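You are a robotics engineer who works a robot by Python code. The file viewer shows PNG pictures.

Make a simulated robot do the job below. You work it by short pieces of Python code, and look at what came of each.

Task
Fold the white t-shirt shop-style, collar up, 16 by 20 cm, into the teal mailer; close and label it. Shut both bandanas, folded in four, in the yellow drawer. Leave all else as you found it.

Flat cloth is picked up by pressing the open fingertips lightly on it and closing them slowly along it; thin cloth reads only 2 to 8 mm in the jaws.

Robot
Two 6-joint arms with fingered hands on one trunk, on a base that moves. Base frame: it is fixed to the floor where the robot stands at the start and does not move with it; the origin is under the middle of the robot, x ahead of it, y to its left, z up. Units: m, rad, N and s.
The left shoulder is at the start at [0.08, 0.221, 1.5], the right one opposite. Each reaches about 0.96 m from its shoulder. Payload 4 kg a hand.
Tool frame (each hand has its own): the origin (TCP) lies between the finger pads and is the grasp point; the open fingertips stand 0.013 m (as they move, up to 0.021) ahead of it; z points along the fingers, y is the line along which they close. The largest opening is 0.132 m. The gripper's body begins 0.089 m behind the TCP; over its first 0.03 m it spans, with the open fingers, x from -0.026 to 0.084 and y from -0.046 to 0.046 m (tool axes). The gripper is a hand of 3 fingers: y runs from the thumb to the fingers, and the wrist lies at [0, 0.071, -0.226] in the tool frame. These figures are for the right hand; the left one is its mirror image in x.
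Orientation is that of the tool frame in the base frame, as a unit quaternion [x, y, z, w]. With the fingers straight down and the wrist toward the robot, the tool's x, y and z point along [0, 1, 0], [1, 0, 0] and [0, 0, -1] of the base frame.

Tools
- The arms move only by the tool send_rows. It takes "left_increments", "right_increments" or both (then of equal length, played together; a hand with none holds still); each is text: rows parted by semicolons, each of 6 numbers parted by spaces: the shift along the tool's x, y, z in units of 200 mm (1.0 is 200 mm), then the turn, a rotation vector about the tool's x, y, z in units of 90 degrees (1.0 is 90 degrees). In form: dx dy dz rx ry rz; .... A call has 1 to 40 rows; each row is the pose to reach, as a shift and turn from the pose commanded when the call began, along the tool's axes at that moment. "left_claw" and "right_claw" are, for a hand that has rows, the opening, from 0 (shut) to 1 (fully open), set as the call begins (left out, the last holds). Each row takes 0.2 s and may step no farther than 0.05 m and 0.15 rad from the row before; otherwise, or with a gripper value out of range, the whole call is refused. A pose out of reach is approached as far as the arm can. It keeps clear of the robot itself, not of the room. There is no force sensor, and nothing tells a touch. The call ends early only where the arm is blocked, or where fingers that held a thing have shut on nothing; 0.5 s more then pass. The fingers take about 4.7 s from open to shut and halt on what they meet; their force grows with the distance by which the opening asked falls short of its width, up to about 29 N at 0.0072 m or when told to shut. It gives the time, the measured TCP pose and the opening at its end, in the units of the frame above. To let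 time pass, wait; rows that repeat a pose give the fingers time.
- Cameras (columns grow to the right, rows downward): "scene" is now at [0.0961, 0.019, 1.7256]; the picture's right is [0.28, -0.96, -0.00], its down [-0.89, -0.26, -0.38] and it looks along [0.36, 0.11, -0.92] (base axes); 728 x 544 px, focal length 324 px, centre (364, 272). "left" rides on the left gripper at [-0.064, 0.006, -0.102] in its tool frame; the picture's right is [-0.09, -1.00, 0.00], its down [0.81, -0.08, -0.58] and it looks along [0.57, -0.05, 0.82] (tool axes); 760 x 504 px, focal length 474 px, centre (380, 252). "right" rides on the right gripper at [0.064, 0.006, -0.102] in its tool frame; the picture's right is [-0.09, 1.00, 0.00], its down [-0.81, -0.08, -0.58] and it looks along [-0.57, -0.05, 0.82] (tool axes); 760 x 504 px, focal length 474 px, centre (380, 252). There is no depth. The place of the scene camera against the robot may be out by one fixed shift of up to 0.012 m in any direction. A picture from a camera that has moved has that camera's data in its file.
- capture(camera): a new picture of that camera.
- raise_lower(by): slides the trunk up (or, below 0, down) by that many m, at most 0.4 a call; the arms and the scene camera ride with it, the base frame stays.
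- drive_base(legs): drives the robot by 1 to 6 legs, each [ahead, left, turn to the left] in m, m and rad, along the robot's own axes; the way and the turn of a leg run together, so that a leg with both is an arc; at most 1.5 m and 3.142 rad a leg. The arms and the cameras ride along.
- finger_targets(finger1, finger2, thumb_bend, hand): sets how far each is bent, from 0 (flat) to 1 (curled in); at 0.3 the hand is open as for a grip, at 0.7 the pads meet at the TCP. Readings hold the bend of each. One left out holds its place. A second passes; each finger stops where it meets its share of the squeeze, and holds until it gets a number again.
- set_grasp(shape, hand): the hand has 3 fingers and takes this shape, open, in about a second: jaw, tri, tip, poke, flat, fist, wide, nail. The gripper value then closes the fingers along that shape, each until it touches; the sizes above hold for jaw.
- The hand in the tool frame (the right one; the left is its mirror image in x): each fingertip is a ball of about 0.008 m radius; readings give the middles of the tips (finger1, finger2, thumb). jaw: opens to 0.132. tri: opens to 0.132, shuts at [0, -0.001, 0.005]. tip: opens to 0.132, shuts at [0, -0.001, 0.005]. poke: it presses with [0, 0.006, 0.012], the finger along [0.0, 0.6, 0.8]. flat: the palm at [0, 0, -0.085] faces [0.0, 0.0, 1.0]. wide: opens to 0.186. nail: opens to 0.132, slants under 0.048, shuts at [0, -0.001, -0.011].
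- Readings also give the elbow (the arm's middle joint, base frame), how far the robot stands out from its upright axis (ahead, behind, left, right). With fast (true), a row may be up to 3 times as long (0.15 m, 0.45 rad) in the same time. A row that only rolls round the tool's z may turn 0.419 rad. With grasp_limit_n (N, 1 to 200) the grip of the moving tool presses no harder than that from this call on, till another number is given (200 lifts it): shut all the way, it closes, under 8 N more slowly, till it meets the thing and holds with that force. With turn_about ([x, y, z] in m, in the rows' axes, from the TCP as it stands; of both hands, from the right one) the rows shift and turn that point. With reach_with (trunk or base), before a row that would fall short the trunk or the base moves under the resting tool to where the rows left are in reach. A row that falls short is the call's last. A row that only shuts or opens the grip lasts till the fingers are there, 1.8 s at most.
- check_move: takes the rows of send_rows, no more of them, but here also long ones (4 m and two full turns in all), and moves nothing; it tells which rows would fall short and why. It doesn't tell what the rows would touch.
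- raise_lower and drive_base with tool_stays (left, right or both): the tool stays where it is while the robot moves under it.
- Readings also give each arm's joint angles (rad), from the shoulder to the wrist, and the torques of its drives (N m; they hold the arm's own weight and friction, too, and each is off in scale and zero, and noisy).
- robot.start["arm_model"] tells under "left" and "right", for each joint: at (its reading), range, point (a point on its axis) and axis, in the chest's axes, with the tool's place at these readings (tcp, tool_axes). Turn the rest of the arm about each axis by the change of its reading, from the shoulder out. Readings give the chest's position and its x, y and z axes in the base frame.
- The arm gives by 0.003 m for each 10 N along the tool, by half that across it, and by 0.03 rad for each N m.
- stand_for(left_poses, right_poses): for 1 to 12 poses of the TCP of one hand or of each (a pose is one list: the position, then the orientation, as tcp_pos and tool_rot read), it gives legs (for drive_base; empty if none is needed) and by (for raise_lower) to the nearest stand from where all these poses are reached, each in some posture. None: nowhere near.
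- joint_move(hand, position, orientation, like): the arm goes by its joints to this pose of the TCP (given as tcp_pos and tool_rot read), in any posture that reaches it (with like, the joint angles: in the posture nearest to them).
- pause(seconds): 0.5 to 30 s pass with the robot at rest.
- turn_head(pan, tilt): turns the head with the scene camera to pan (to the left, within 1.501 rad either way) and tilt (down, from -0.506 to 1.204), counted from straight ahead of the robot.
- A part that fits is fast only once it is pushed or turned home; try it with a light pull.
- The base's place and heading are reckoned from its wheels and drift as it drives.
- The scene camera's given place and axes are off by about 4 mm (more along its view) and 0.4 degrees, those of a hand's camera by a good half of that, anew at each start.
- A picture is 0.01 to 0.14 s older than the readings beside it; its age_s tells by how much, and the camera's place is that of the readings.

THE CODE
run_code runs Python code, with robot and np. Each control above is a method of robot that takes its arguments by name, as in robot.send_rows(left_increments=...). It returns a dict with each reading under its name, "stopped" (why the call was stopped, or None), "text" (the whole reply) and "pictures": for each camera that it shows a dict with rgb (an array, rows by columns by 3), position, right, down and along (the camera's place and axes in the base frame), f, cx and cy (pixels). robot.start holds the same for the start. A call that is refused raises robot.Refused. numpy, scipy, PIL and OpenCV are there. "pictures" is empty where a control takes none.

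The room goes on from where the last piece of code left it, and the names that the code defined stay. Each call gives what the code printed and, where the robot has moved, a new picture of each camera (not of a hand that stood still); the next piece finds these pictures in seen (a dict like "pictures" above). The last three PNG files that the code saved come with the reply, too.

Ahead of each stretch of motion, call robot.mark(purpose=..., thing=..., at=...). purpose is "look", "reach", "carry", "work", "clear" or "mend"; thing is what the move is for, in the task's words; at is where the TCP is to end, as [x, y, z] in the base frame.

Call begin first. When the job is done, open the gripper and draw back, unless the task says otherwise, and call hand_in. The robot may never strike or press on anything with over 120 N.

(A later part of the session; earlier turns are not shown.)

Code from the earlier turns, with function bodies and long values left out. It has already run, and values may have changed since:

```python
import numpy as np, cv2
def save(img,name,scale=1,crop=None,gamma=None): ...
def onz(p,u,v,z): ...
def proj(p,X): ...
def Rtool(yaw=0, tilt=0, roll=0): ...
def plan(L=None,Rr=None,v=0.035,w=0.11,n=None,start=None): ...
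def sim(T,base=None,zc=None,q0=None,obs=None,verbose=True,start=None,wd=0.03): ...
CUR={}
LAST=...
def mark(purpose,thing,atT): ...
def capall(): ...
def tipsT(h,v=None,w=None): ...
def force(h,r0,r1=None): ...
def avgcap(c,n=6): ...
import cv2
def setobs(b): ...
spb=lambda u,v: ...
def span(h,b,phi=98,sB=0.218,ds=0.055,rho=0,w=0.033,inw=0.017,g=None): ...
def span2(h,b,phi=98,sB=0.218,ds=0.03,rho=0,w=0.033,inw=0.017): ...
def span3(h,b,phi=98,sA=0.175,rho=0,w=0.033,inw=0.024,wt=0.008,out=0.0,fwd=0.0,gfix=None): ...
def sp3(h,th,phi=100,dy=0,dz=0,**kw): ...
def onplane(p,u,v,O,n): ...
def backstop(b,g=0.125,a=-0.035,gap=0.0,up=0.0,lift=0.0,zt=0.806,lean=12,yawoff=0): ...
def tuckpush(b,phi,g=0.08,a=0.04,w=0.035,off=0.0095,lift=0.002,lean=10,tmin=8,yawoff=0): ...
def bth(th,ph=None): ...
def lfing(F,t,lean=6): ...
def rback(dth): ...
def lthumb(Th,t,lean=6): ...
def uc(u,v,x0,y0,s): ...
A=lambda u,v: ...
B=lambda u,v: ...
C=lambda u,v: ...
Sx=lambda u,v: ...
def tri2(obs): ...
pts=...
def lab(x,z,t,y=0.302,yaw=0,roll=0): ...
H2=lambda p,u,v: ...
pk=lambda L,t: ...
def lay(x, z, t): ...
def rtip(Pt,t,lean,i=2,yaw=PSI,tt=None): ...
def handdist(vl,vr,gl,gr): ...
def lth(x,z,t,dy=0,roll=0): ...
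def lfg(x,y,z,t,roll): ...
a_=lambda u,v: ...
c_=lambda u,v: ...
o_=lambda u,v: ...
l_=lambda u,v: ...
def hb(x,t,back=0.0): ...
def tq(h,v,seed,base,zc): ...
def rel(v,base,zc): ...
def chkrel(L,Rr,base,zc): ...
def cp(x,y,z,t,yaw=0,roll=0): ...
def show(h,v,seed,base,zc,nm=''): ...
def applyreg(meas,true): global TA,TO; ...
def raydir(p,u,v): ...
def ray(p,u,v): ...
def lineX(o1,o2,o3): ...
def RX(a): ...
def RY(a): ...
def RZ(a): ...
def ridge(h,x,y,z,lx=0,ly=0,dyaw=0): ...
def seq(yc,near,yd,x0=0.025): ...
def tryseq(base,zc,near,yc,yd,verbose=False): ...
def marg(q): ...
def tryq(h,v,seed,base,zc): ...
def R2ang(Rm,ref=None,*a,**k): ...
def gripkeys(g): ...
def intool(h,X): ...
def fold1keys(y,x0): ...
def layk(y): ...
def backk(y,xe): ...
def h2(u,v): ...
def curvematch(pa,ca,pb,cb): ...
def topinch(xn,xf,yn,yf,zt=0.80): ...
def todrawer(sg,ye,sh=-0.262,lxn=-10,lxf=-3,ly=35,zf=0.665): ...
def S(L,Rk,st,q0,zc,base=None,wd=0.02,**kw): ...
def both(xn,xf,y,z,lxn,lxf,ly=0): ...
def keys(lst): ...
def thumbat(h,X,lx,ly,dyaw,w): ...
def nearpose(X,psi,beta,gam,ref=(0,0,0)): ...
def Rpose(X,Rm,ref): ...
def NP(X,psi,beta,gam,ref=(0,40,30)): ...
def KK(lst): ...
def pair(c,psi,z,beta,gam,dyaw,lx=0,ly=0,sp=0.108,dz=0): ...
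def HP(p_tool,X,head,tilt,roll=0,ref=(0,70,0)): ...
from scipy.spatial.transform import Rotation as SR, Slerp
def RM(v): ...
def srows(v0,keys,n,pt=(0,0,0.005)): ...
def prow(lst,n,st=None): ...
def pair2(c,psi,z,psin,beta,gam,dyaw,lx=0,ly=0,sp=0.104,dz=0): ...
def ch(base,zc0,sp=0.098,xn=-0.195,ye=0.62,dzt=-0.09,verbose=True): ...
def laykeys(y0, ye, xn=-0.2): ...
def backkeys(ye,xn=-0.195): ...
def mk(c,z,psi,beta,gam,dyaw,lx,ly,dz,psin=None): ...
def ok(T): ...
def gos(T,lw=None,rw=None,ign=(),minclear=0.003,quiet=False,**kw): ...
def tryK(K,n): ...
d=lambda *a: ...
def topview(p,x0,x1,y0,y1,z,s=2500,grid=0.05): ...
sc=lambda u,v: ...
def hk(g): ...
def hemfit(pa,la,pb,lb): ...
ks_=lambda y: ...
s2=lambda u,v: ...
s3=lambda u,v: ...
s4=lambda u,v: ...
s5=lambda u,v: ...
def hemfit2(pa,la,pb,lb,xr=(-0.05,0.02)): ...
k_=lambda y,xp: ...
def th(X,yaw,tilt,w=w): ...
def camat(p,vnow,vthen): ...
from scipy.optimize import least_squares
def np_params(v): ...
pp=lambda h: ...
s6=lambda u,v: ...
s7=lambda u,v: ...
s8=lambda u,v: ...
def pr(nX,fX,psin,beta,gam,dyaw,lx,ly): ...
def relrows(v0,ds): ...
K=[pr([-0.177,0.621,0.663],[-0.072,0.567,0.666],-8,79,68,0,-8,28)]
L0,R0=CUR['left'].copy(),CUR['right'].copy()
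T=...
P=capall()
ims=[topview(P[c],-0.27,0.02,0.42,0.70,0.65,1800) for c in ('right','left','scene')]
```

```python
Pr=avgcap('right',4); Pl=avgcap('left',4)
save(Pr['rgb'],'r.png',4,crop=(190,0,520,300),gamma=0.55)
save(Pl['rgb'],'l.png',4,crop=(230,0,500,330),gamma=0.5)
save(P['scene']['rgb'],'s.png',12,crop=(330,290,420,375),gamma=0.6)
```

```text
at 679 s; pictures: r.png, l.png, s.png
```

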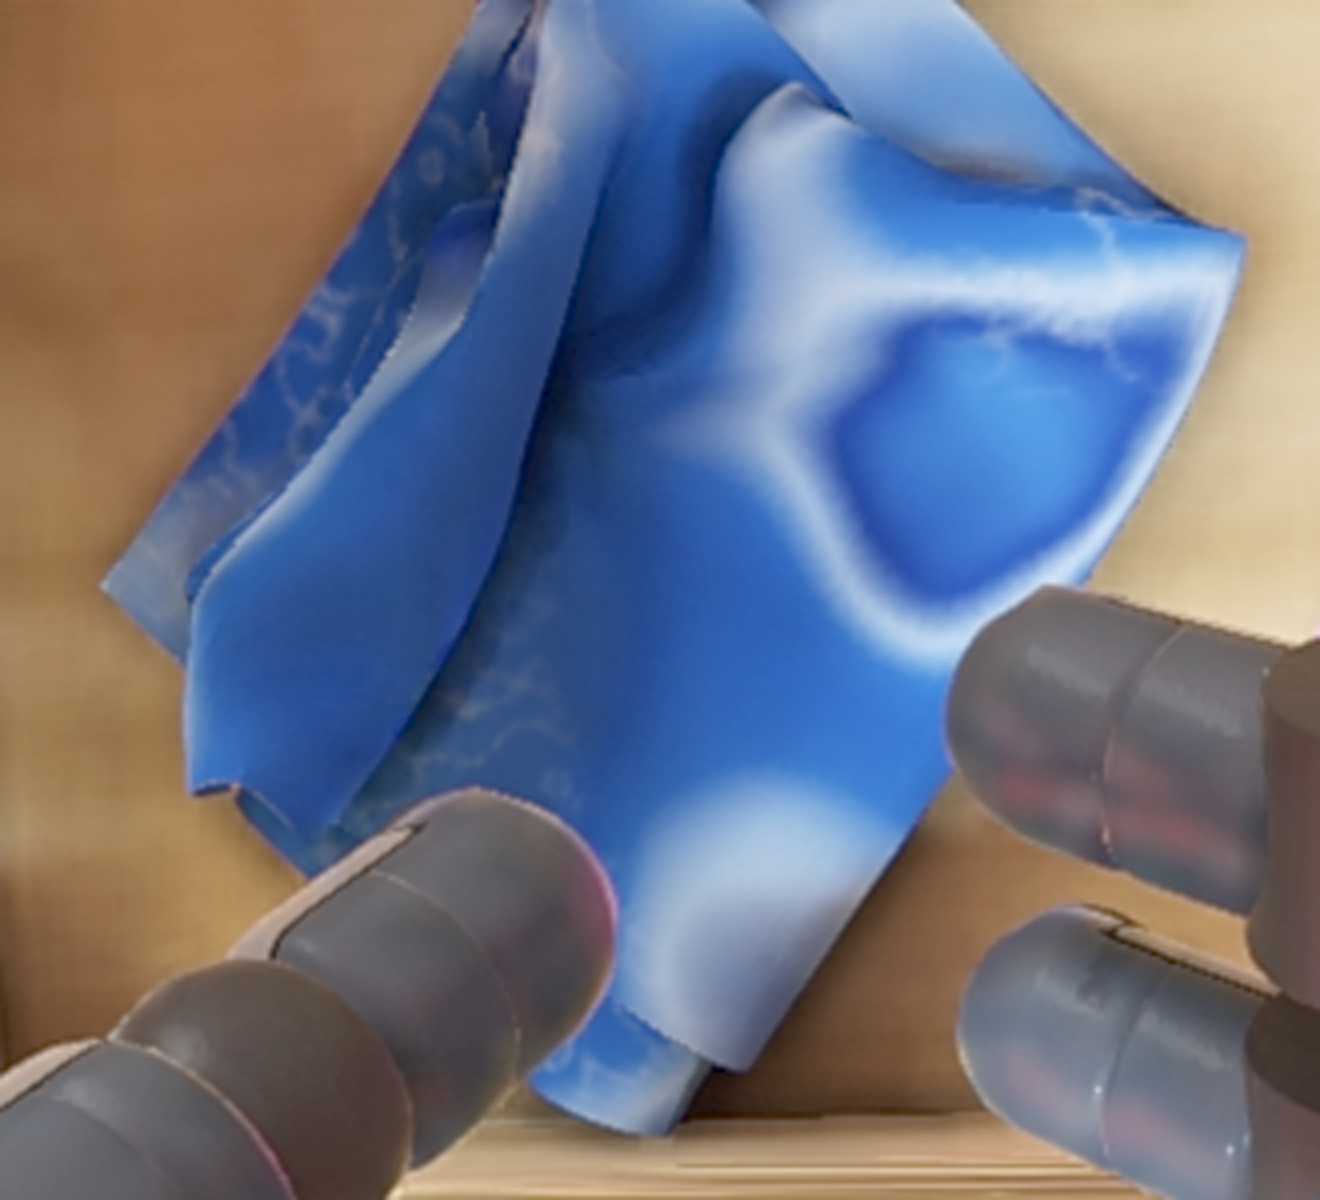

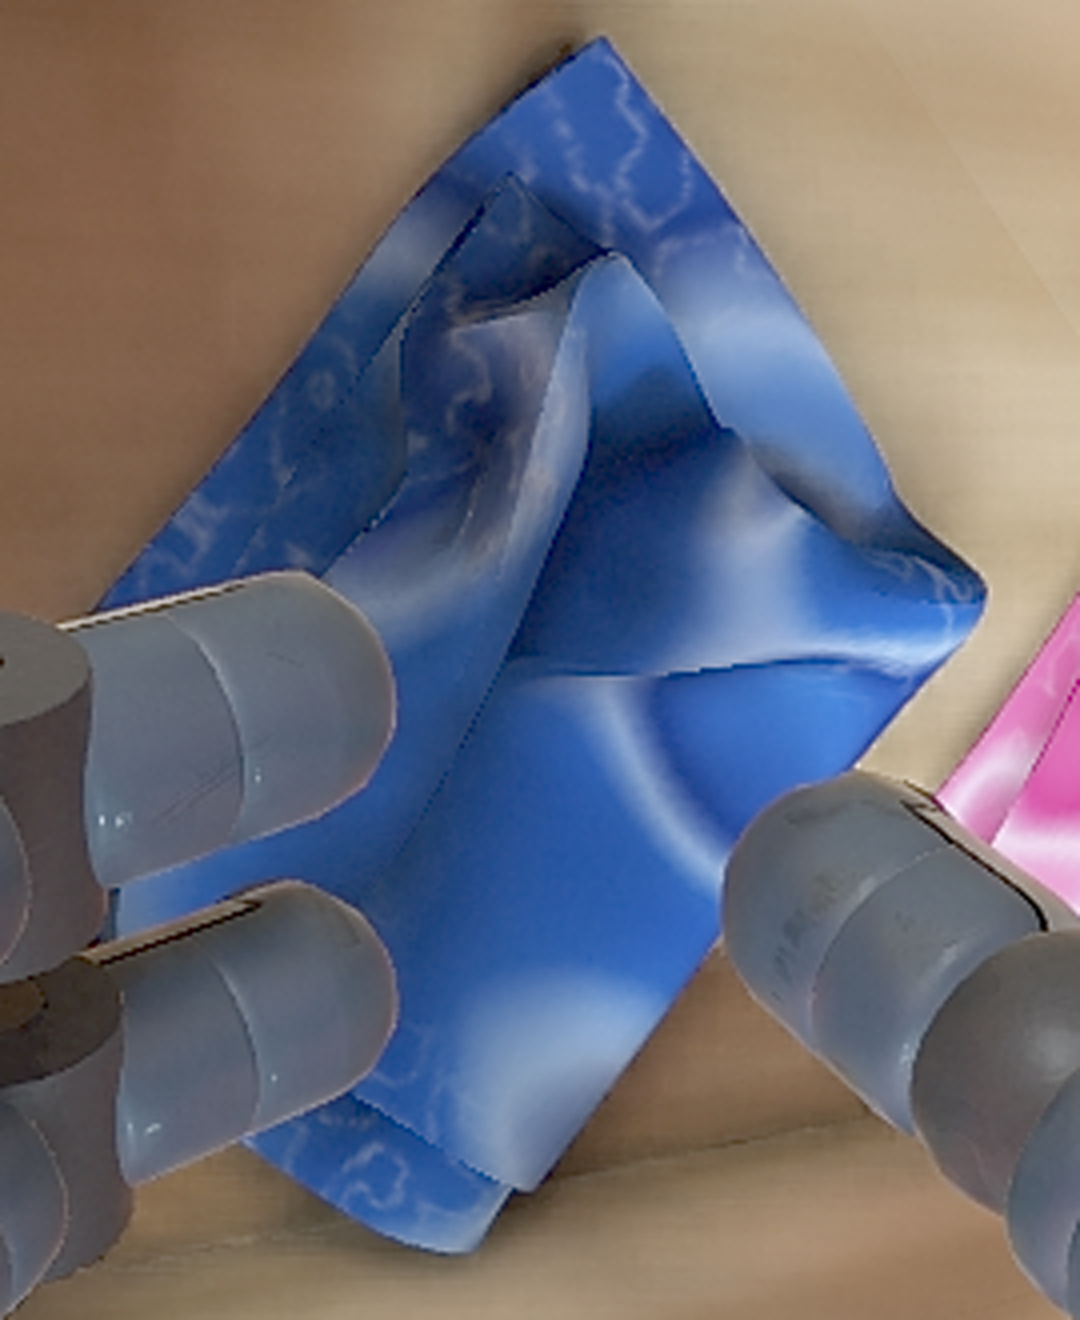

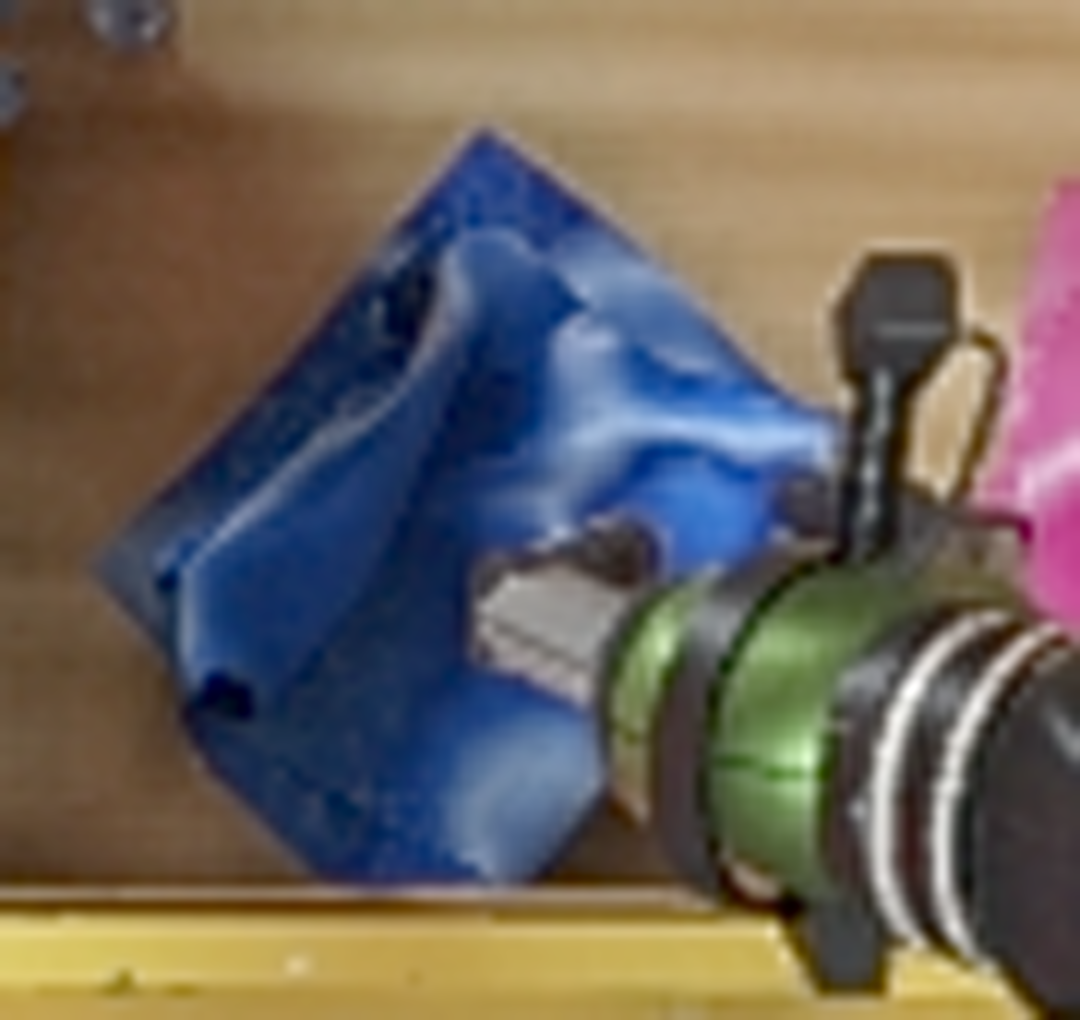

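```python
rc=lambda u,v:(190+(u+0.5)/4-0.5,(v+0.5)/4-0.5)
lc=lambda u,v:(230+(u+0.5)/4-0.5,(v+0.5)/4-0.5)
scn=lambda u,v:(330+(u+0.5)/12-0.5,290+(v+0.5)/12-0.5)
ps=P['scene']
def t3(name,*obs):
    X,e=tri2(list(obs)); print(name,np.round(X,4),e)
t3('tail near corner',(Pr,*rc(102,587)),(ps,*scn(92,570)))
t3('tail far corner',(Pl,*lc(603,38)),(ps,*scn(486,124)))
t3('L4 near corner?',(Pr,*rc(190,795)),(ps,*scn(188,712)))
t3('plate hem inner end',(Pr,*rc(320,835)),(ps,*scn(265,722)))
t3('L3 corner',(Pr,*rc(188,590)),(ps,*scn(160,585)))
t3('far apex',(Pl,*lc(615,252)),(ps,*scn(490,232)))
t3('bump',(Pl,*lc(728,430)),(Pr,*rc(793,83)))
t3('fold far corner',(Pl,*lc(985,592)),(Pr,*rc(1245,238)))
t3('fold near L4',(Pl,*lc(530,1190)),(Pr,*rc(748,1070)))
t3('fold near L3',(Pl,*lc(472,1252)),(Pr,*rc(668,1134)))
print('top far corner',[np.round(onz(Pl,*lc(512,175),z),3) for z in (0.652,0.66)])
def curve3(pa,la,pb,lb,zr=(0.645,0.71)):
    out=[]
    for uv in la:
        best=None
        for z in np.arange(*zr,0.0005):
            X=onz(pa,uv[0],uv[1],z); q=np.array(proj(pb,X))
            dmin=min(np.linalg.norm(q-(np.array(a)+t*(np.array(b)-np.array(a)))) for a,b in zip(lb[:-1],lb[1:]) for t in np.linspace(0,1,25))
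            if best is None or dmin<best[0]: best=(dmin,X)
        out.append(np.r_[best[1],best[0]])
    return np.round(np.array(out),4)
print('inner contour',curve3(Pr,[rc(*p) for p in [(620,130),(570,300),(520,480),(470,620),(400,740)]],Pl,[lc(*p) for p in [(590,380),(585,460),(515,640),(470,730),(390,860)]]))
print('outer contour',curve3(Pr,[rc(*p) for p in [(545,20),(500,230),(400,350),(300,470),(195,610)]],ps,[scn(*p) for p in [(445,255),(440,310),(400,385),(330,430),(260,490),(185,570),(182,650)]]))
```

```text
tail near corner [-0.1453  0.6687  0.6438] [[-0.0, -0.0], [0.0, 0.0]]
tail far corner [-0.025   0.5629  0.6562] [[0.3, -0.3], [-0.1, 0.2]]
L4 near corner? [-0.1854  0.6431  0.6685] [[1.1, 1.6], [-0.6, -1.2]]
plate hem inner end [-0.1923  0.6216  0.6688] [[-0.1, -0.1], [0.1, 0.1]]
L3 corner [-0.1482  0.6511  0.6461] [[0.4, 0.8], [-0.2, -0.6]]
far apex [-0.0558  0.5606  0.6607] [[-0.8, 0.7], [0.4, -0.5]]
bump [-0.0827  0.5361  0.6632] [[0.0, -0.0], [-0.0, 0.0]]
fold far corner [-0.1138  0.47    0.6614] [[0.7, -0.7], [-0.7, 1.2]]
fold near L4 [-0.2372  0.5561  0.6546] [[0.5, -0.9], [-0.8, 1.1]]
fold near L3 [-0.2471  0.5701  0.6576] [[0.6, -1.1], [-0.9, 1.2]]
top far corner [array([-0.046,  0.575,  0.652]), array([-0.045,  0.579,  0.66 ])]
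inner contour [[-0.0863  0.5638  0.6635  0.1272]
 [-0.1116  0.5734  0.6655  0.3635]
 [-0.1379  0.5845  0.663   0.3022]
 [-0.159   0.5956  0.6605  3.4805]
 [-0.1777  0.6085  0.663  35.8626]]
outer contour [[-0.0679  0.5747  0.6625  0.0367]
 [-0.0979  0.5854  0.66    0.0268]
 [-0.1108  0.6088  0.6455  0.0241]
 [-0.1291  0.6286  0.646   0.0279]
 [-0.1533  0.643   0.6615  0.0808]]
at 679 s; pictures: none, as the robot has not moved
```

```python
def twotip(h,A,B,lean,fi,yaw0):
    """thumb ball at A, finger fi ball at B; lean>0: wrist toward +y side of the A-B line"""
    A,B=np.array(A,float),np.array(B,float)
    u=(B-A); u[2]=0; u/=np.linalg.norm(u); n=np.array([-u[1],u[0],0]); 
    if n[1]<0: n=-n
    def Rof(r): return SR.from_rotvec(r).as_matrix()@Rtool(yaw0,0,0)
    def f(x):
        Rm=Rof(x[3:6]); v=np.r_[x[:3],R2ang(Rm,[yaw0,0,0])]; t=tipsT(h,v,x[6])
        return np.r_[(t[2]-A)*100,(t[fi]-B)*100,(-Rm[:,2]@n-np.sin(np.radians(lean)))*10]
    s=least_squares(f,np.r_[(A+B)/2,0,0,0.01,np.linalg.norm(B-A)-0.017])
    return np.r_[s.x[:3],R2ang(Rof(s.x[3:6]),[yaw0,0,0])],s.x[6]
def fr(N,ang):
    a=np.radians(ang); u=np.array([np.cos(a),np.sin(a)]); v=np.array([u[1],-u[0]])
    return lambda uu,vv,z: np.r_[np.array(N)+uu*u+vv*v,z]
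F0=fr((-0.145,0.669),-41.4); F1=fr((-0.175,0.655),-8)
zc=0.653
for fi in (0,1):
    v,w_=twotip('left',F0(0.022,0.028,zc),F0(0.115,0.018,zc),12,fi,-40); print('L',fi,np.round(v,3),round(w_,4),np.round(tipsT('left',v,w_)[:,2],4))
    v,w_=twotip('right',F1(0.012,0.115,zc),F1(0.115,0.105,zc),-28,fi,-8); print('R',fi,np.round(v,3),round(w_,4),np.round(tipsT('right',v,w_)[:,2],4))
```

```text
L 0 [ -0.105   0.612   0.656 -27.256  -6.39  -10.197] 0.0758 [0.653 0.648 0.653]
R 0 [-0.128  0.53   0.654 -8.827  1.705 27.959] 0.0858 [0.653  0.6418 0.653 ]
L 1 [ -0.112   0.603   0.659 -41.999  -6.39  -10.197] 0.0758 [0.6579 0.653  0.653 ]
R 1 [-0.128  0.54   0.66   4.491  1.705 27.959] 0.0858 [0.6642 0.653  0.653 ]
at 679 s; pictures: none, as the robot has not moved
```

```python
def pinL(F,z,lean,y0): return twotip('left',F(0.022,0.028,z),F(0.115,0.016,z),lean,1,y0)
def dragR(F,vv,z,lean=-28): return twotip('right',F(0.012,vv,z),F(0.115,vv-0.008,z),lean,1,-8)
Fm=fr((-0.160,0.663),-25)
a0,wl=pinL(F0,0.72,8,-40); a1,_=pinL(F0,zc,8,-40); a2,_=pinL(Fm,zc,14,-25); a3,_=pinL(F1,zc,24,-8)
b0,wr=dragR(F1,0.115,0.72); b1,_=dragR(F1,0.115,zc); b2,_=dragR(F1,0.165,zc)
print(a1,a3,b1,wl,wr)
Rhome=np.array([-0.15,0.43,0.80,-20,10,20])
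T=plan([[-0.10,0.64,0.83,40,0,-15],[-0.11,0.61,0.79,-15,-3,-8],a0,a1,a2,a3],[CUR['right'],[-0.18,0.47,0.84,-60,20,12],Rhome,Rhome,Rhome,Rhome]); q,res,m=sim(T,wd=0.08); print(ok({h:T[h][::2] for h in T}))
st={h:T[h][-1] for h in T}
T2=plan([a3]*3,[b0,b1,b2],start=st); q2,res,m=sim(T2,q0=q,start=st,wd=0.085)
```

```text
[ -0.1114   0.603    0.6583 -41.1159  -3.9614  -6.9831] [ -0.1106   0.62     0.6596  -7.9444   0.3476 -24.0064] [-0.1276  0.5395  0.6598  3.5265  2.2238 27.9252] 0.07599462350040863 0.08560604270701945
rows 33
  left {'err': 0.082, 'marg': 0.0, 'dq': 0.334, 'j4': 0.527, 'at': (8, 6)} q [-0.26  0.29  0.    0.75  0.4  -1.67 -0.12]
  right {'err': 0.048, 'marg': 0.0, 'dq': 0.142, 'j4': 1.72, 'at': (21, 6)} q [ 0.13 -0.14  0.    1.72  0.54 -2.01  0.26]
  clear {'arms': (0.061, 8, 'th', 'th'), 'table': (0.057, 28, 'left', 'palm'), 'dfront': (0.078, 32, 'left', 'th'), 'dleft': (0.02, 32, 'left', 'palm'), 'dfloor': (0.003, 32, 'left', 'th')}
left hand would fall short: row 6, 7, 8, 9, 10, 11, 12, 13, 14 (row 6: joint 5 at its end (1 is at the shoulder); short by 0.008 m and 0.192 rad; another posture of the arm reaches the last pose; with reach_with the robot looks for a place from which the rows are in reach)
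right hand would fall short: row 12, 13, 14, 15, 16, 17 (row 12: joint 5 at its end (1 is at the shoulder); short by 0.016 m a
False
rows 9
  left {'err': 0.0, 'marg': 0.336, 'dq': 0.0, 'j4': 0.751, 'at': (0, 6)} q [-0.26  0.29  0.    0.75  0.4  -1.67 -0.12]
  right {'err': 0.041, 'marg': 0.0, 'dq': 0.207, 'j4': 0.874, 'at': (0, 6)} q [-0.05  0.15  0.    0.93  0.38 -1.76 -0.25]
  clear {'arms': (0.023, 6, 'cam', 'cam'), 'table': (0.065, 8, 'left', 'palm'), 'dfront': (0.049, 8, 'right', 'th'), 'handle': (0.074, 8, 'right', 'th'), 'dleft': (0.02, 8, 'left', 'palm'), 'dfloor': (0.003, 8, 'left', 'th')}
at 679 s; pictures: scene
```

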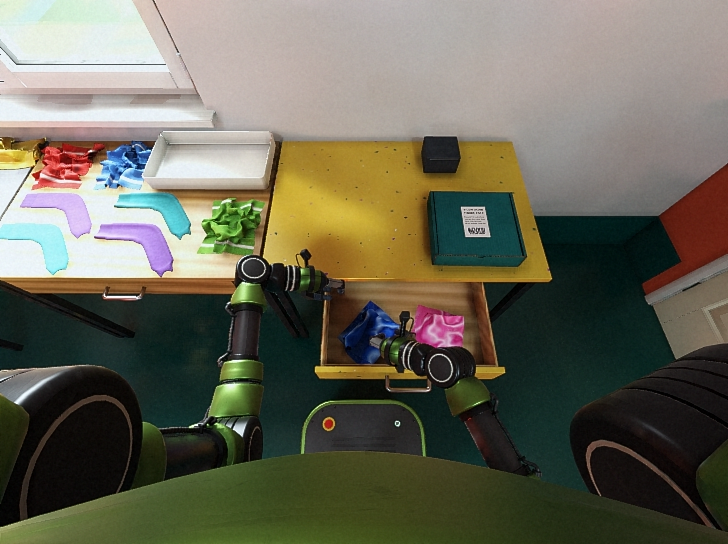

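```python
def raised(v,dz,tilt,dxy=(0,0)):
    Rm=RM(v); ax=Rm[:,0]; R2=SR.from_rotvec(-np.radians(tilt)*ax).as_matrix()@Rm
    if R2[0,2]<Rm[0,2]: R2=SR.from_rotvec(np.radians(tilt)*ax).as_matrix()@Rm
    return np.r_[v[:3]+[dxy[0],dxy[1],dz],R2ang(R2,list(v[3:]))]
LK=[[-0.085,0.65,0.83,45,20,-20],raised(a1,0.13,22),raised(a1,0.06,12),raised(a1,0.02,3),a1,a2,a3]
Rh=raised(b1,0.15,28,(-0.02,-0.08))
RK=[[-0.19,0.48,0.84,-50,30,18],Rh,Rh,Rh,Rh,Rh,Rh]
print(np.round(LK,3),np.round(Rh,3))
T={'left':srows(CUR['left'],LK,[6,11,3,2,2,3,3]),'right':srows(CUR['right'],RK,[6,11,3,2,2,3,3])}
q,res,m=sim(T,wd=0.08); print(ok(T))
st={h:T[h][-1] for h in T}
T2={'left':srows(st['left'],[a3]*4,[3,2,2,3]),'right':srows(st['right'],[raised(b1,0.06,12),raised(b1,0.02,3),b1,b2],[3,2,2,3])}
q2,res,m=sim(T2,q0=q,start=st,wd=0.085)
print(ok({h:np.vstack([T[h][::2],T[h][-1:],T2[h]]) for h in T}))
```

```text
[[ -0.085   0.65    0.83   45.     20.    -20.   ]
 [ -0.111   0.603   0.788 -42.23   12.562 -21.601]
 [ -0.111   0.603   0.718 -41.194   5.088 -14.872]
 [ -0.111   0.603   0.678 -41.018  -1.699  -8.956]
 [ -0.111   0.603   0.658 -41.116  -3.961  -6.983]
 [ -0.109   0.61    0.659 -24.495  -3.622 -13.547]
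 [ -0.111   0.62    0.66   -7.944   0.348 -24.006]] [-0.148  0.459  0.81   4.077 30.165 29.839]
rows 30
  left {'err': 0.0, 'marg': 0.069, 'dq': 0.229, 'j4': 0.519, 'at': (13, 6)} q [-0.26  0.29  0.    0.75  0.4  -1.67 -0.12]
  right {'err': 0.0, 'marg': 0.248, 'dq': 0.168, 'j4': 1.892, 'at': (16, 6)} q [ 0.08 -0.35  0.    1.89  0.46 -1.76 -0.15]
  clear {'arms': (0.076, 23, 'cam', 'th'), 'table': (0.057, 26, 'left', 'palm'), 'dfront': (0.067, 15, 'right', 'th'), 'dleft': (0.02, 29, 'left', 'palm'), 'dfloor': (0.003, 29, 'left', 'th')}
True
rows 10
  left {'err': 0.0, 'marg': 0.336, 'dq': 0.0, 'j4': 0.751, 'at': (0, 6)} q [-0.26  0.29  0.    0.75  0.4  -1.67 -0.12]
  right {'err': 0.0, 'marg': 0.249, 'dq': 0.199, 'j4': 0.873, 'at': (9, 6)} q [-0.05  0.15  0.    0.93  0.38 -1.76 -0.25]
  clear {'arms': (0.022, 6, 'cam', 'cam'), 'table': (0.065, 9, 'left', 'palm'), 'dfront': (0.049, 1, 'right', 'th'), 'handle': (0.074, 9, 'right', 'th'), 'dleft': (0.02, 9, 'left', 'palm'), 'dfloor': (0.003, 9, 'left', 'th')}
True
at 679 s; pictures: scene
```

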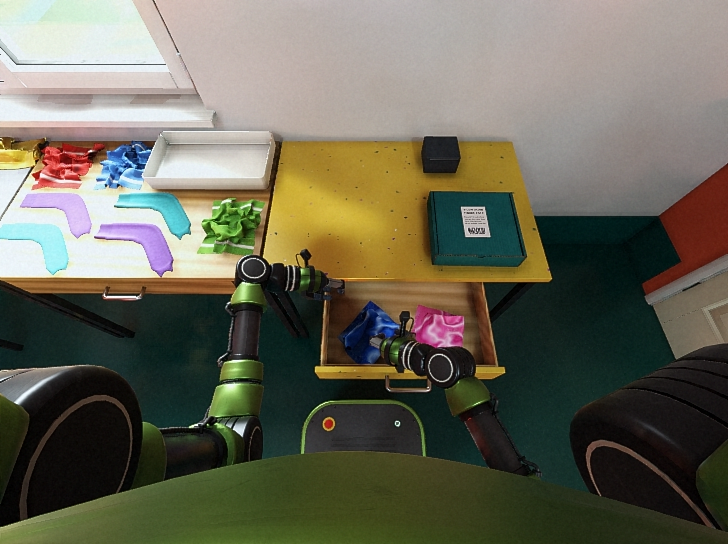

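```python
mark('mend','blue bandana',a1)
T={'left':srows(CUR['left'],LK[:4],[6,10,3,2]),'right':srows(CUR['right'],RK[:4],[6,10,3,2])}
gos(T,lw=wl,rw=wr,quiet=True)
P=capall(); P['scene']=avgcap('scene',4)
print(np.round(tipsT('left'),4))
def over(p,pts,scale=2,gamma=0.55):
    im=cv2.resize((255*(p['rgb']/255.)**gamma).astype(np.uint8),None,fx=scale,fy=scale,interpolation=cv2.INTER_CUBIC).copy()
    for X in pts:
        u,v=proj(p,X); cv2.circle(im,(int(scale*(u+0.5)),int(scale*(v+0.5))),5,(255,0,0),-1)
    return im
pts=[F0(0.022,0.028,0.646),F0(0.115,0.016,0.646)]
save(over(P['left'],pts),'l.png'); save(over(P['right'],pts),'r.png')
```

```text
Traceback (most recent call last):
  File "code380", line 3, in <module>
    gos(T,lw=wl,rw=wr,quiet=True)
    ~~~^^^^^^^^^^^^^^^^^^^^^^^^^^
  File "code305", line 15, in gos
    r=play(T,lw=lw,rw=rw,**kw); status(); return r
Refused: row 7 steps farther than a row can; nothing moved
at 679 s; pictures: scene
```

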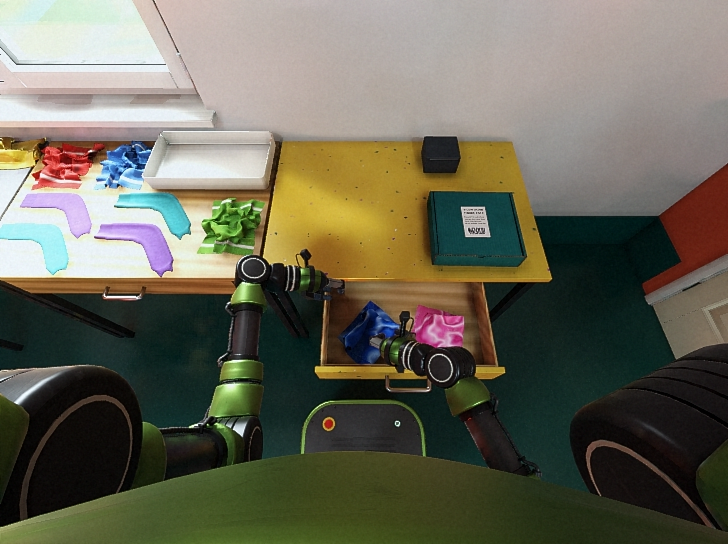

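```python
def over(p,pts,scale=2,gamma=0.55):
    im=cv2.resize((255*(p['rgb']/255.)**gamma).astype(np.uint8),None,fx=scale,fy=scale,interpolation=cv2.INTER_CUBIC).copy()
    for X in pts:
        u,v=proj(p,X); cv2.circle(im,(int(scale*(u+0.5)),int(scale*(v+0.5))),5,(255,0,0),-1)
    return im
T={'left':srows(CUR['left'],LK[:4],[6,11,3,2]),'right':srows(CUR['right'],RK[:4],[6,11,3,2])}
gos(T,lw=wl,rw=wr,quiet=True)
P=capall(); P['scene']=avgcap('scene',4)
print(np.round(tipsT('left'),4))
pts=[F0(0.022,0.028,0.646),F0(0.115,0.016,0.646)]
save(over(P['left'],pts),'l.png'); save(over(P['right'],pts),'r.png')
```

```text
left T [-0.1102  0.6019  0.6775] [-41.3  -1.7  -8.9] err mm [ 1.2 -1.1 -0.8] w 0.0761 bend [0.47, 0.47, 0.46]
right T [-0.1483  0.459   0.8094] [ 4.2 30.2 29.9] err mm [-0.7 -0.5 -0.4] w 0.0857 bend [0.44, 0.44, 0.44]
t 683.8 base T [-0.5287  0.5927] -0.0043 chest z 1.4275
[[-0.0843  0.5618  0.6782]
 [-0.0686  0.5803  0.6741]
 [-0.1458  0.6325  0.669 ]]
at 684 s; pictures: scene, right, left, l.png, r.png
```

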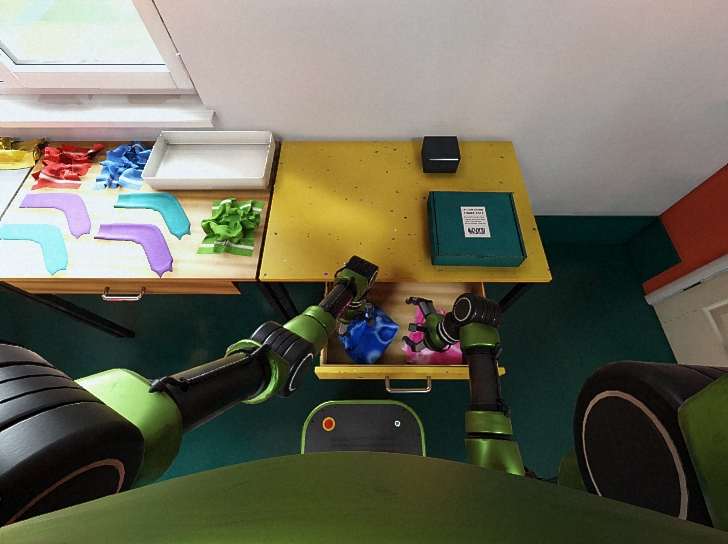

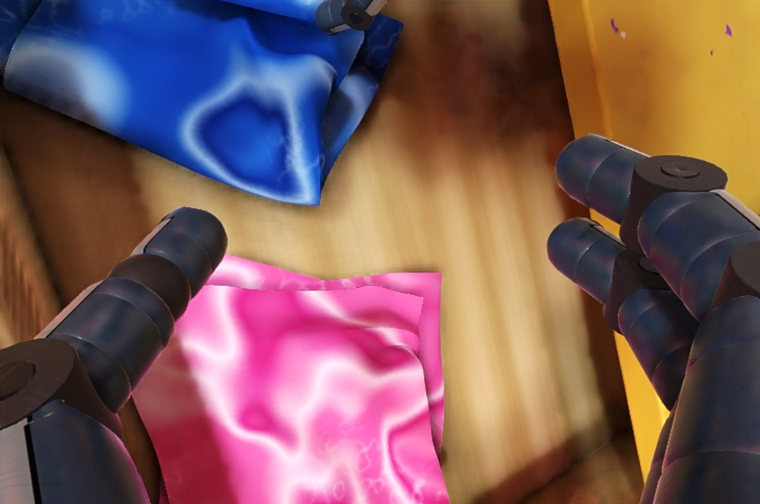

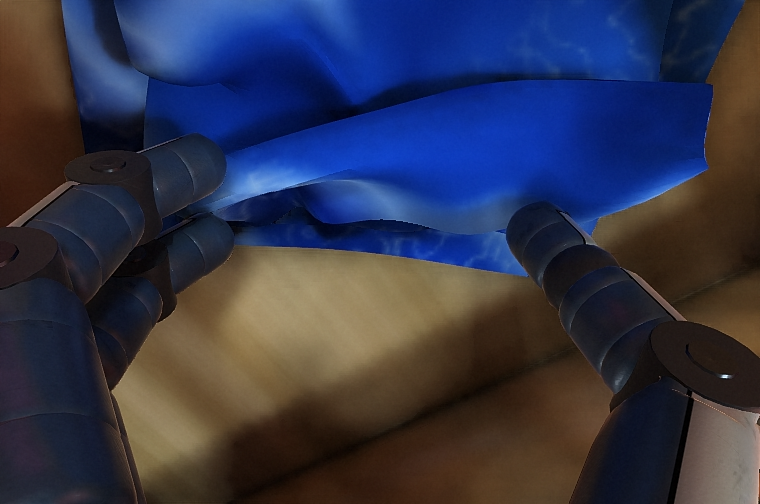

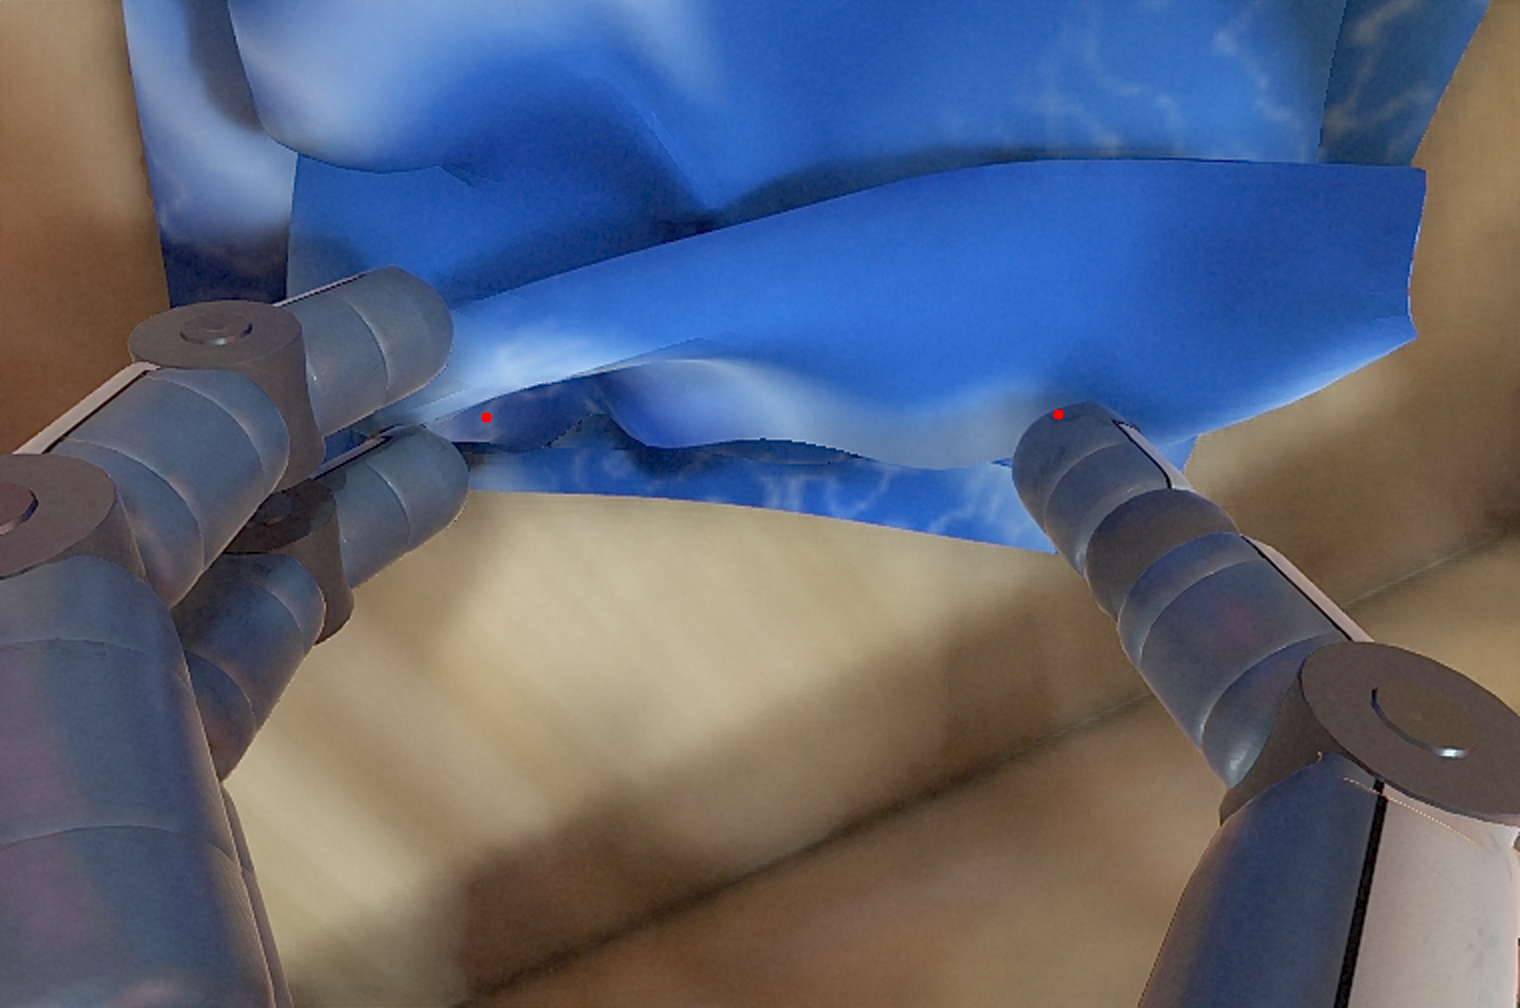

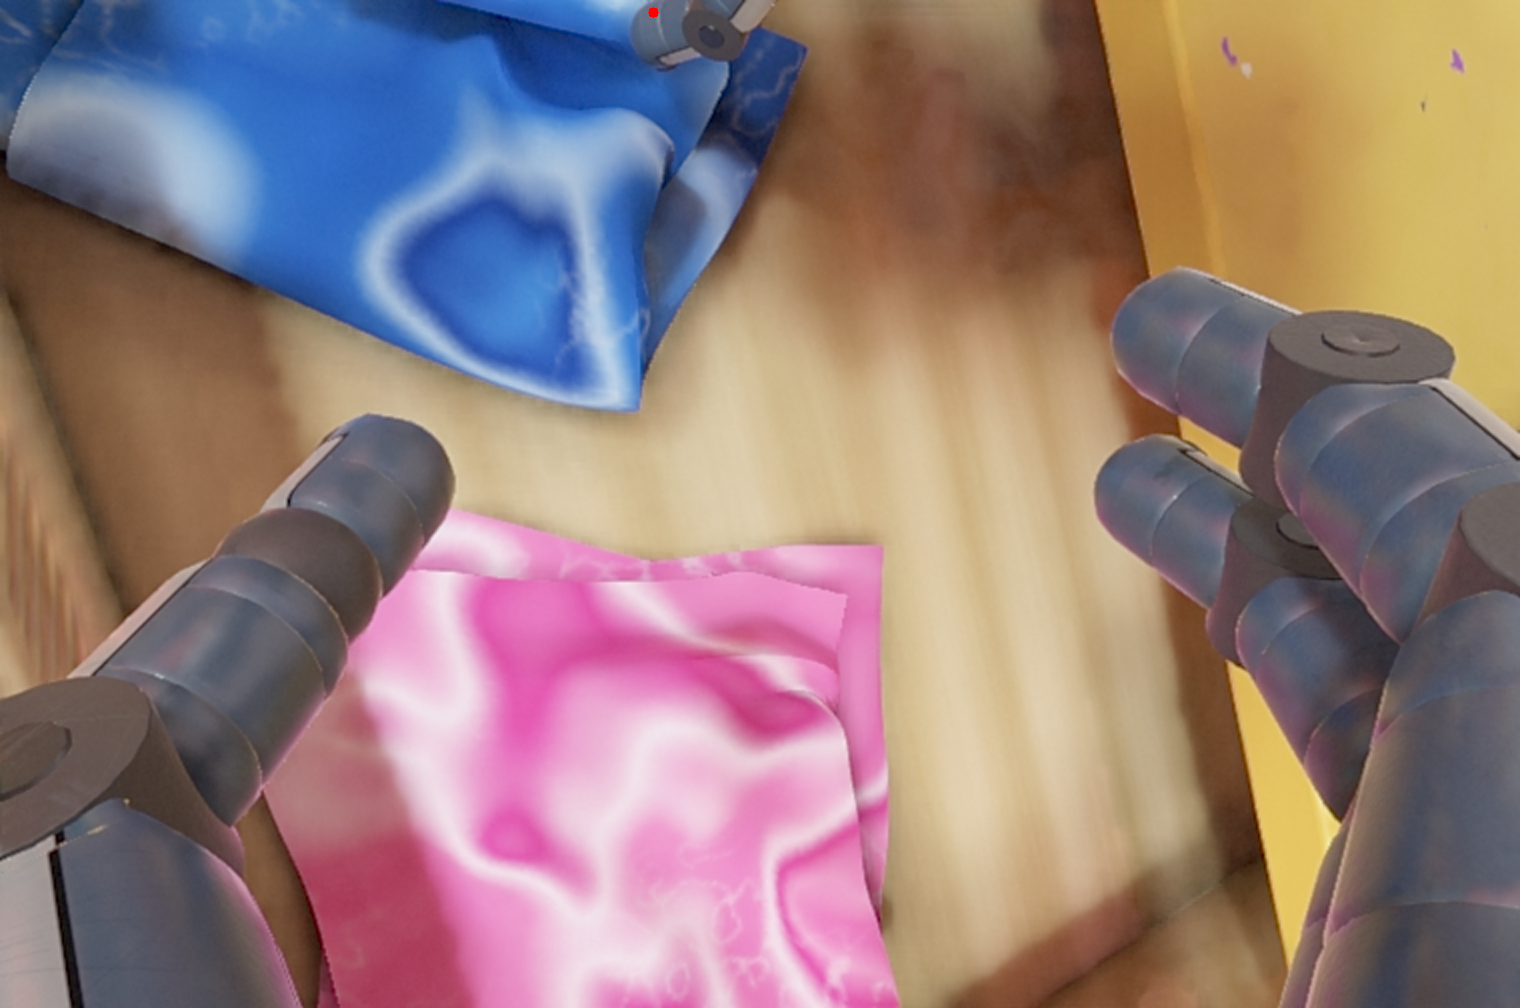

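```python
r0=LAST
a1,_=pinL(F0,0.6525,8,-40)
T={'left':srows(CUR['left'],[a1+d(0,0,0.006),a1],[2,2])}
gos(T,ign=('dfloor',),quiet=True)
print(force('left',r0),np.round(tipsT('left'),4))
P=capall()
save(over(P['left'],[]),'l.png')
```

```text
left T [-0.1102  0.6022  0.6578] [-41.   -3.7  -7. ] err mm [ 1.2 -0.8  0. ] w 0.0763 bend [0.47, 0.47, 0.46]
right T [-0.1484  0.459   0.8094] [ 4.2 30.2 29.9] err mm [-0.8 -0.5 -0.4] w 0.0857 bend [0.44, 0.44, 0.44]
t 685.1 base T [-0.5287  0.5927] -0.0043 chest z 1.4276
[ 1.5 -1.  -1.9] [[-0.0843  0.5621  0.6562]
 [-0.0688  0.5808  0.6522]
 [-0.1461  0.633   0.6516]]
at 685 s; pictures: scene, left, l.png
```

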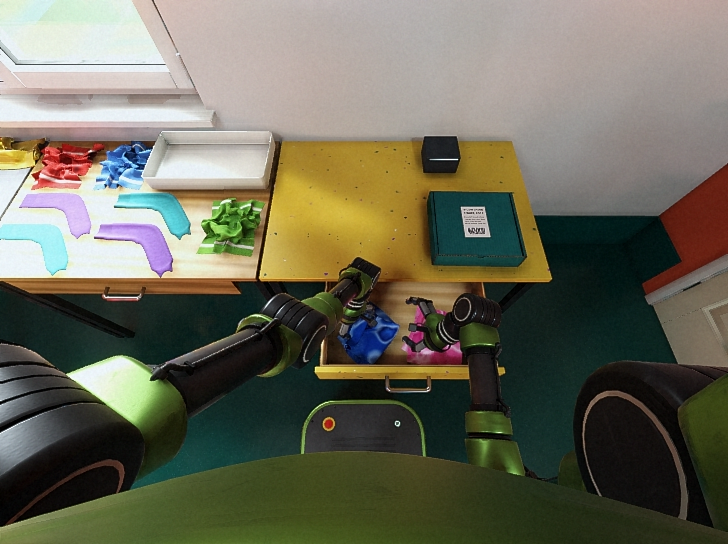

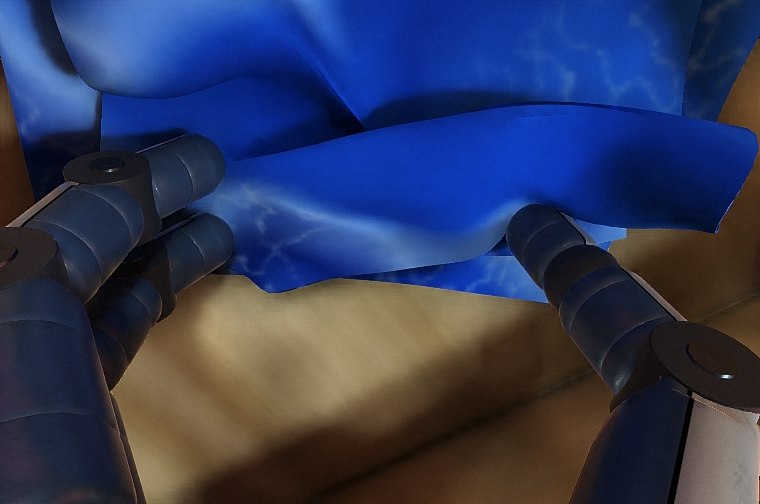

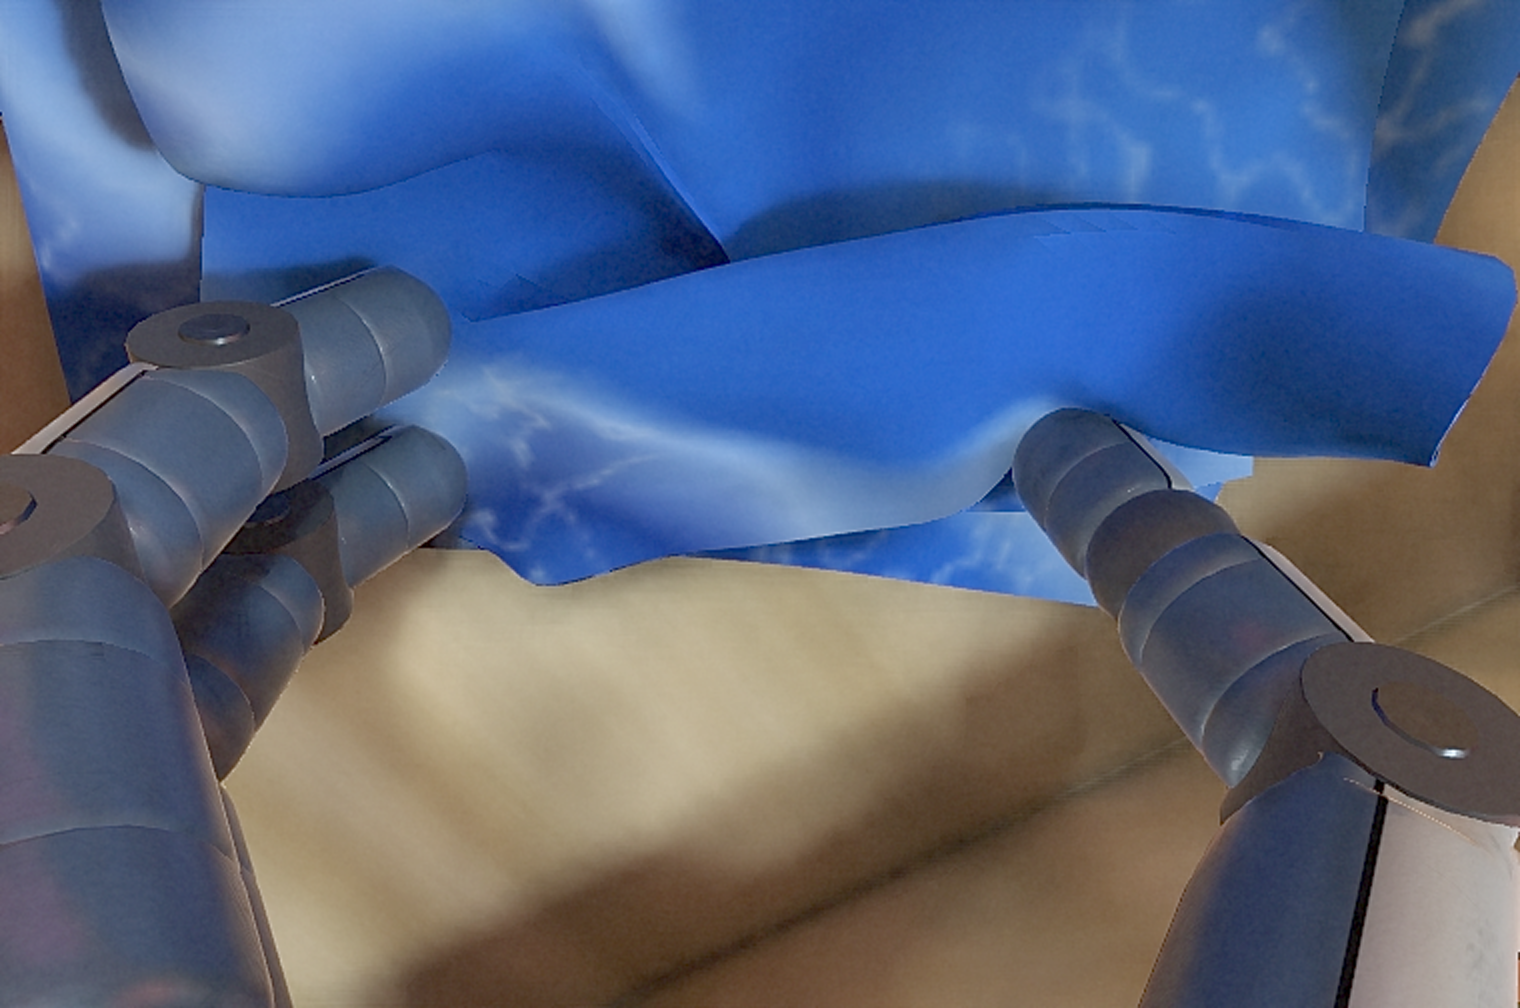

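```python
r0=LAST
T={'left':srows(CUR['left'],[a1+d(0,0,-0.003)],[2])}
gos(T,ign=('dfloor',),quiet=True)
print(force('left',r0),np.round(tipsT('left'),4))
```

```text
left T [-0.1098  0.6015  0.6564] [-41.   -3.7  -6.9] err mm [ 1.6 -1.5  1.6] w 0.0746 bend [0.47, 0.47, 0.48]
right T [-0.1484  0.459   0.8094] [ 4.2 30.3 29.8] err mm [-0.8 -0.5 -0.4] w 0.0857 bend [0.44, 0.44, 0.44]
t 685.8 base T [-0.5287  0.5927] -0.0043 chest z 1.4276
[-1.3  0.4  2.5] [[-0.0839  0.5614  0.6547]
 [-0.0684  0.5803  0.6511]
 [-0.1462  0.6331  0.6518]]
at 686 s; pictures: scene
```

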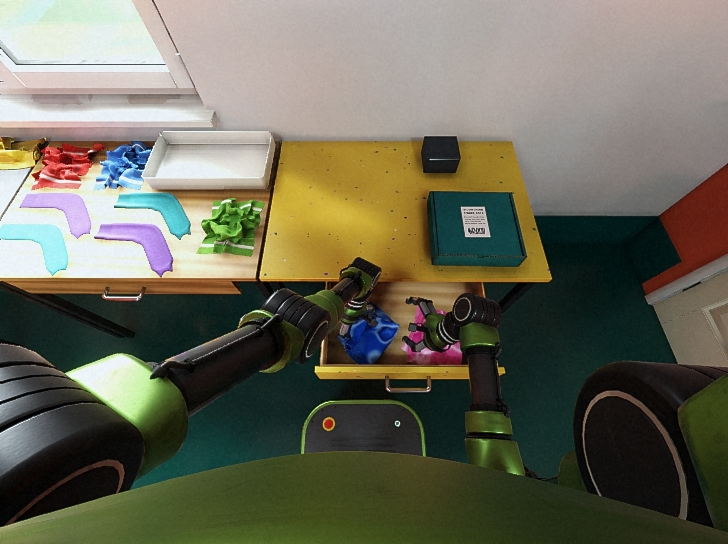

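```python
zp=0.6498
a2,_=pinL(Fm,zp,15,-25); a3,_=pinL(F1,zp,22,-8)
mark('mend','blue bandana',a3)
T={'left':srows(CUR['left'],[a2,a3],[5,5])}
gos(T,ign=('dfloor',),quiet=True)
print(force('left',r0),np.round(tipsT('left'),4))
P=capall(); P['scene']=avgcap('scene',4)
save(over(P['left'],[]),'l.png')
ims=[topview(P[c],-0.27,0.02,0.42,0.70,0.65,1800) for c in ('right','left','scene')]
save(np.hstack(ims),'t.png',1,gamma=0.6)
```

```text
left T [-0.1088  0.6191  0.6575] [ -8.2   0.2 -22.1] err mm [ 1.8 -0.7  1.3] w 0.0756 bend [0.47, 0.47, 0.48]
right T [-0.1484  0.4594  0.8095] [ 4.2 30.2 29.9] err mm [-0.7 -0.1 -0.3] w 0.0857 bend [0.44, 0.44, 0.44]
t 688.5 base T [-0.5287  0.5927] -0.0043 chest z 1.4275
[ 1.5 -1.   3.3] [[-0.0652  0.5998  0.6603]
 [-0.0622  0.6227  0.6516]
 [-0.1564  0.624   0.6515]]
at 689 s; pictures: scene, left, l.png, t.png
```

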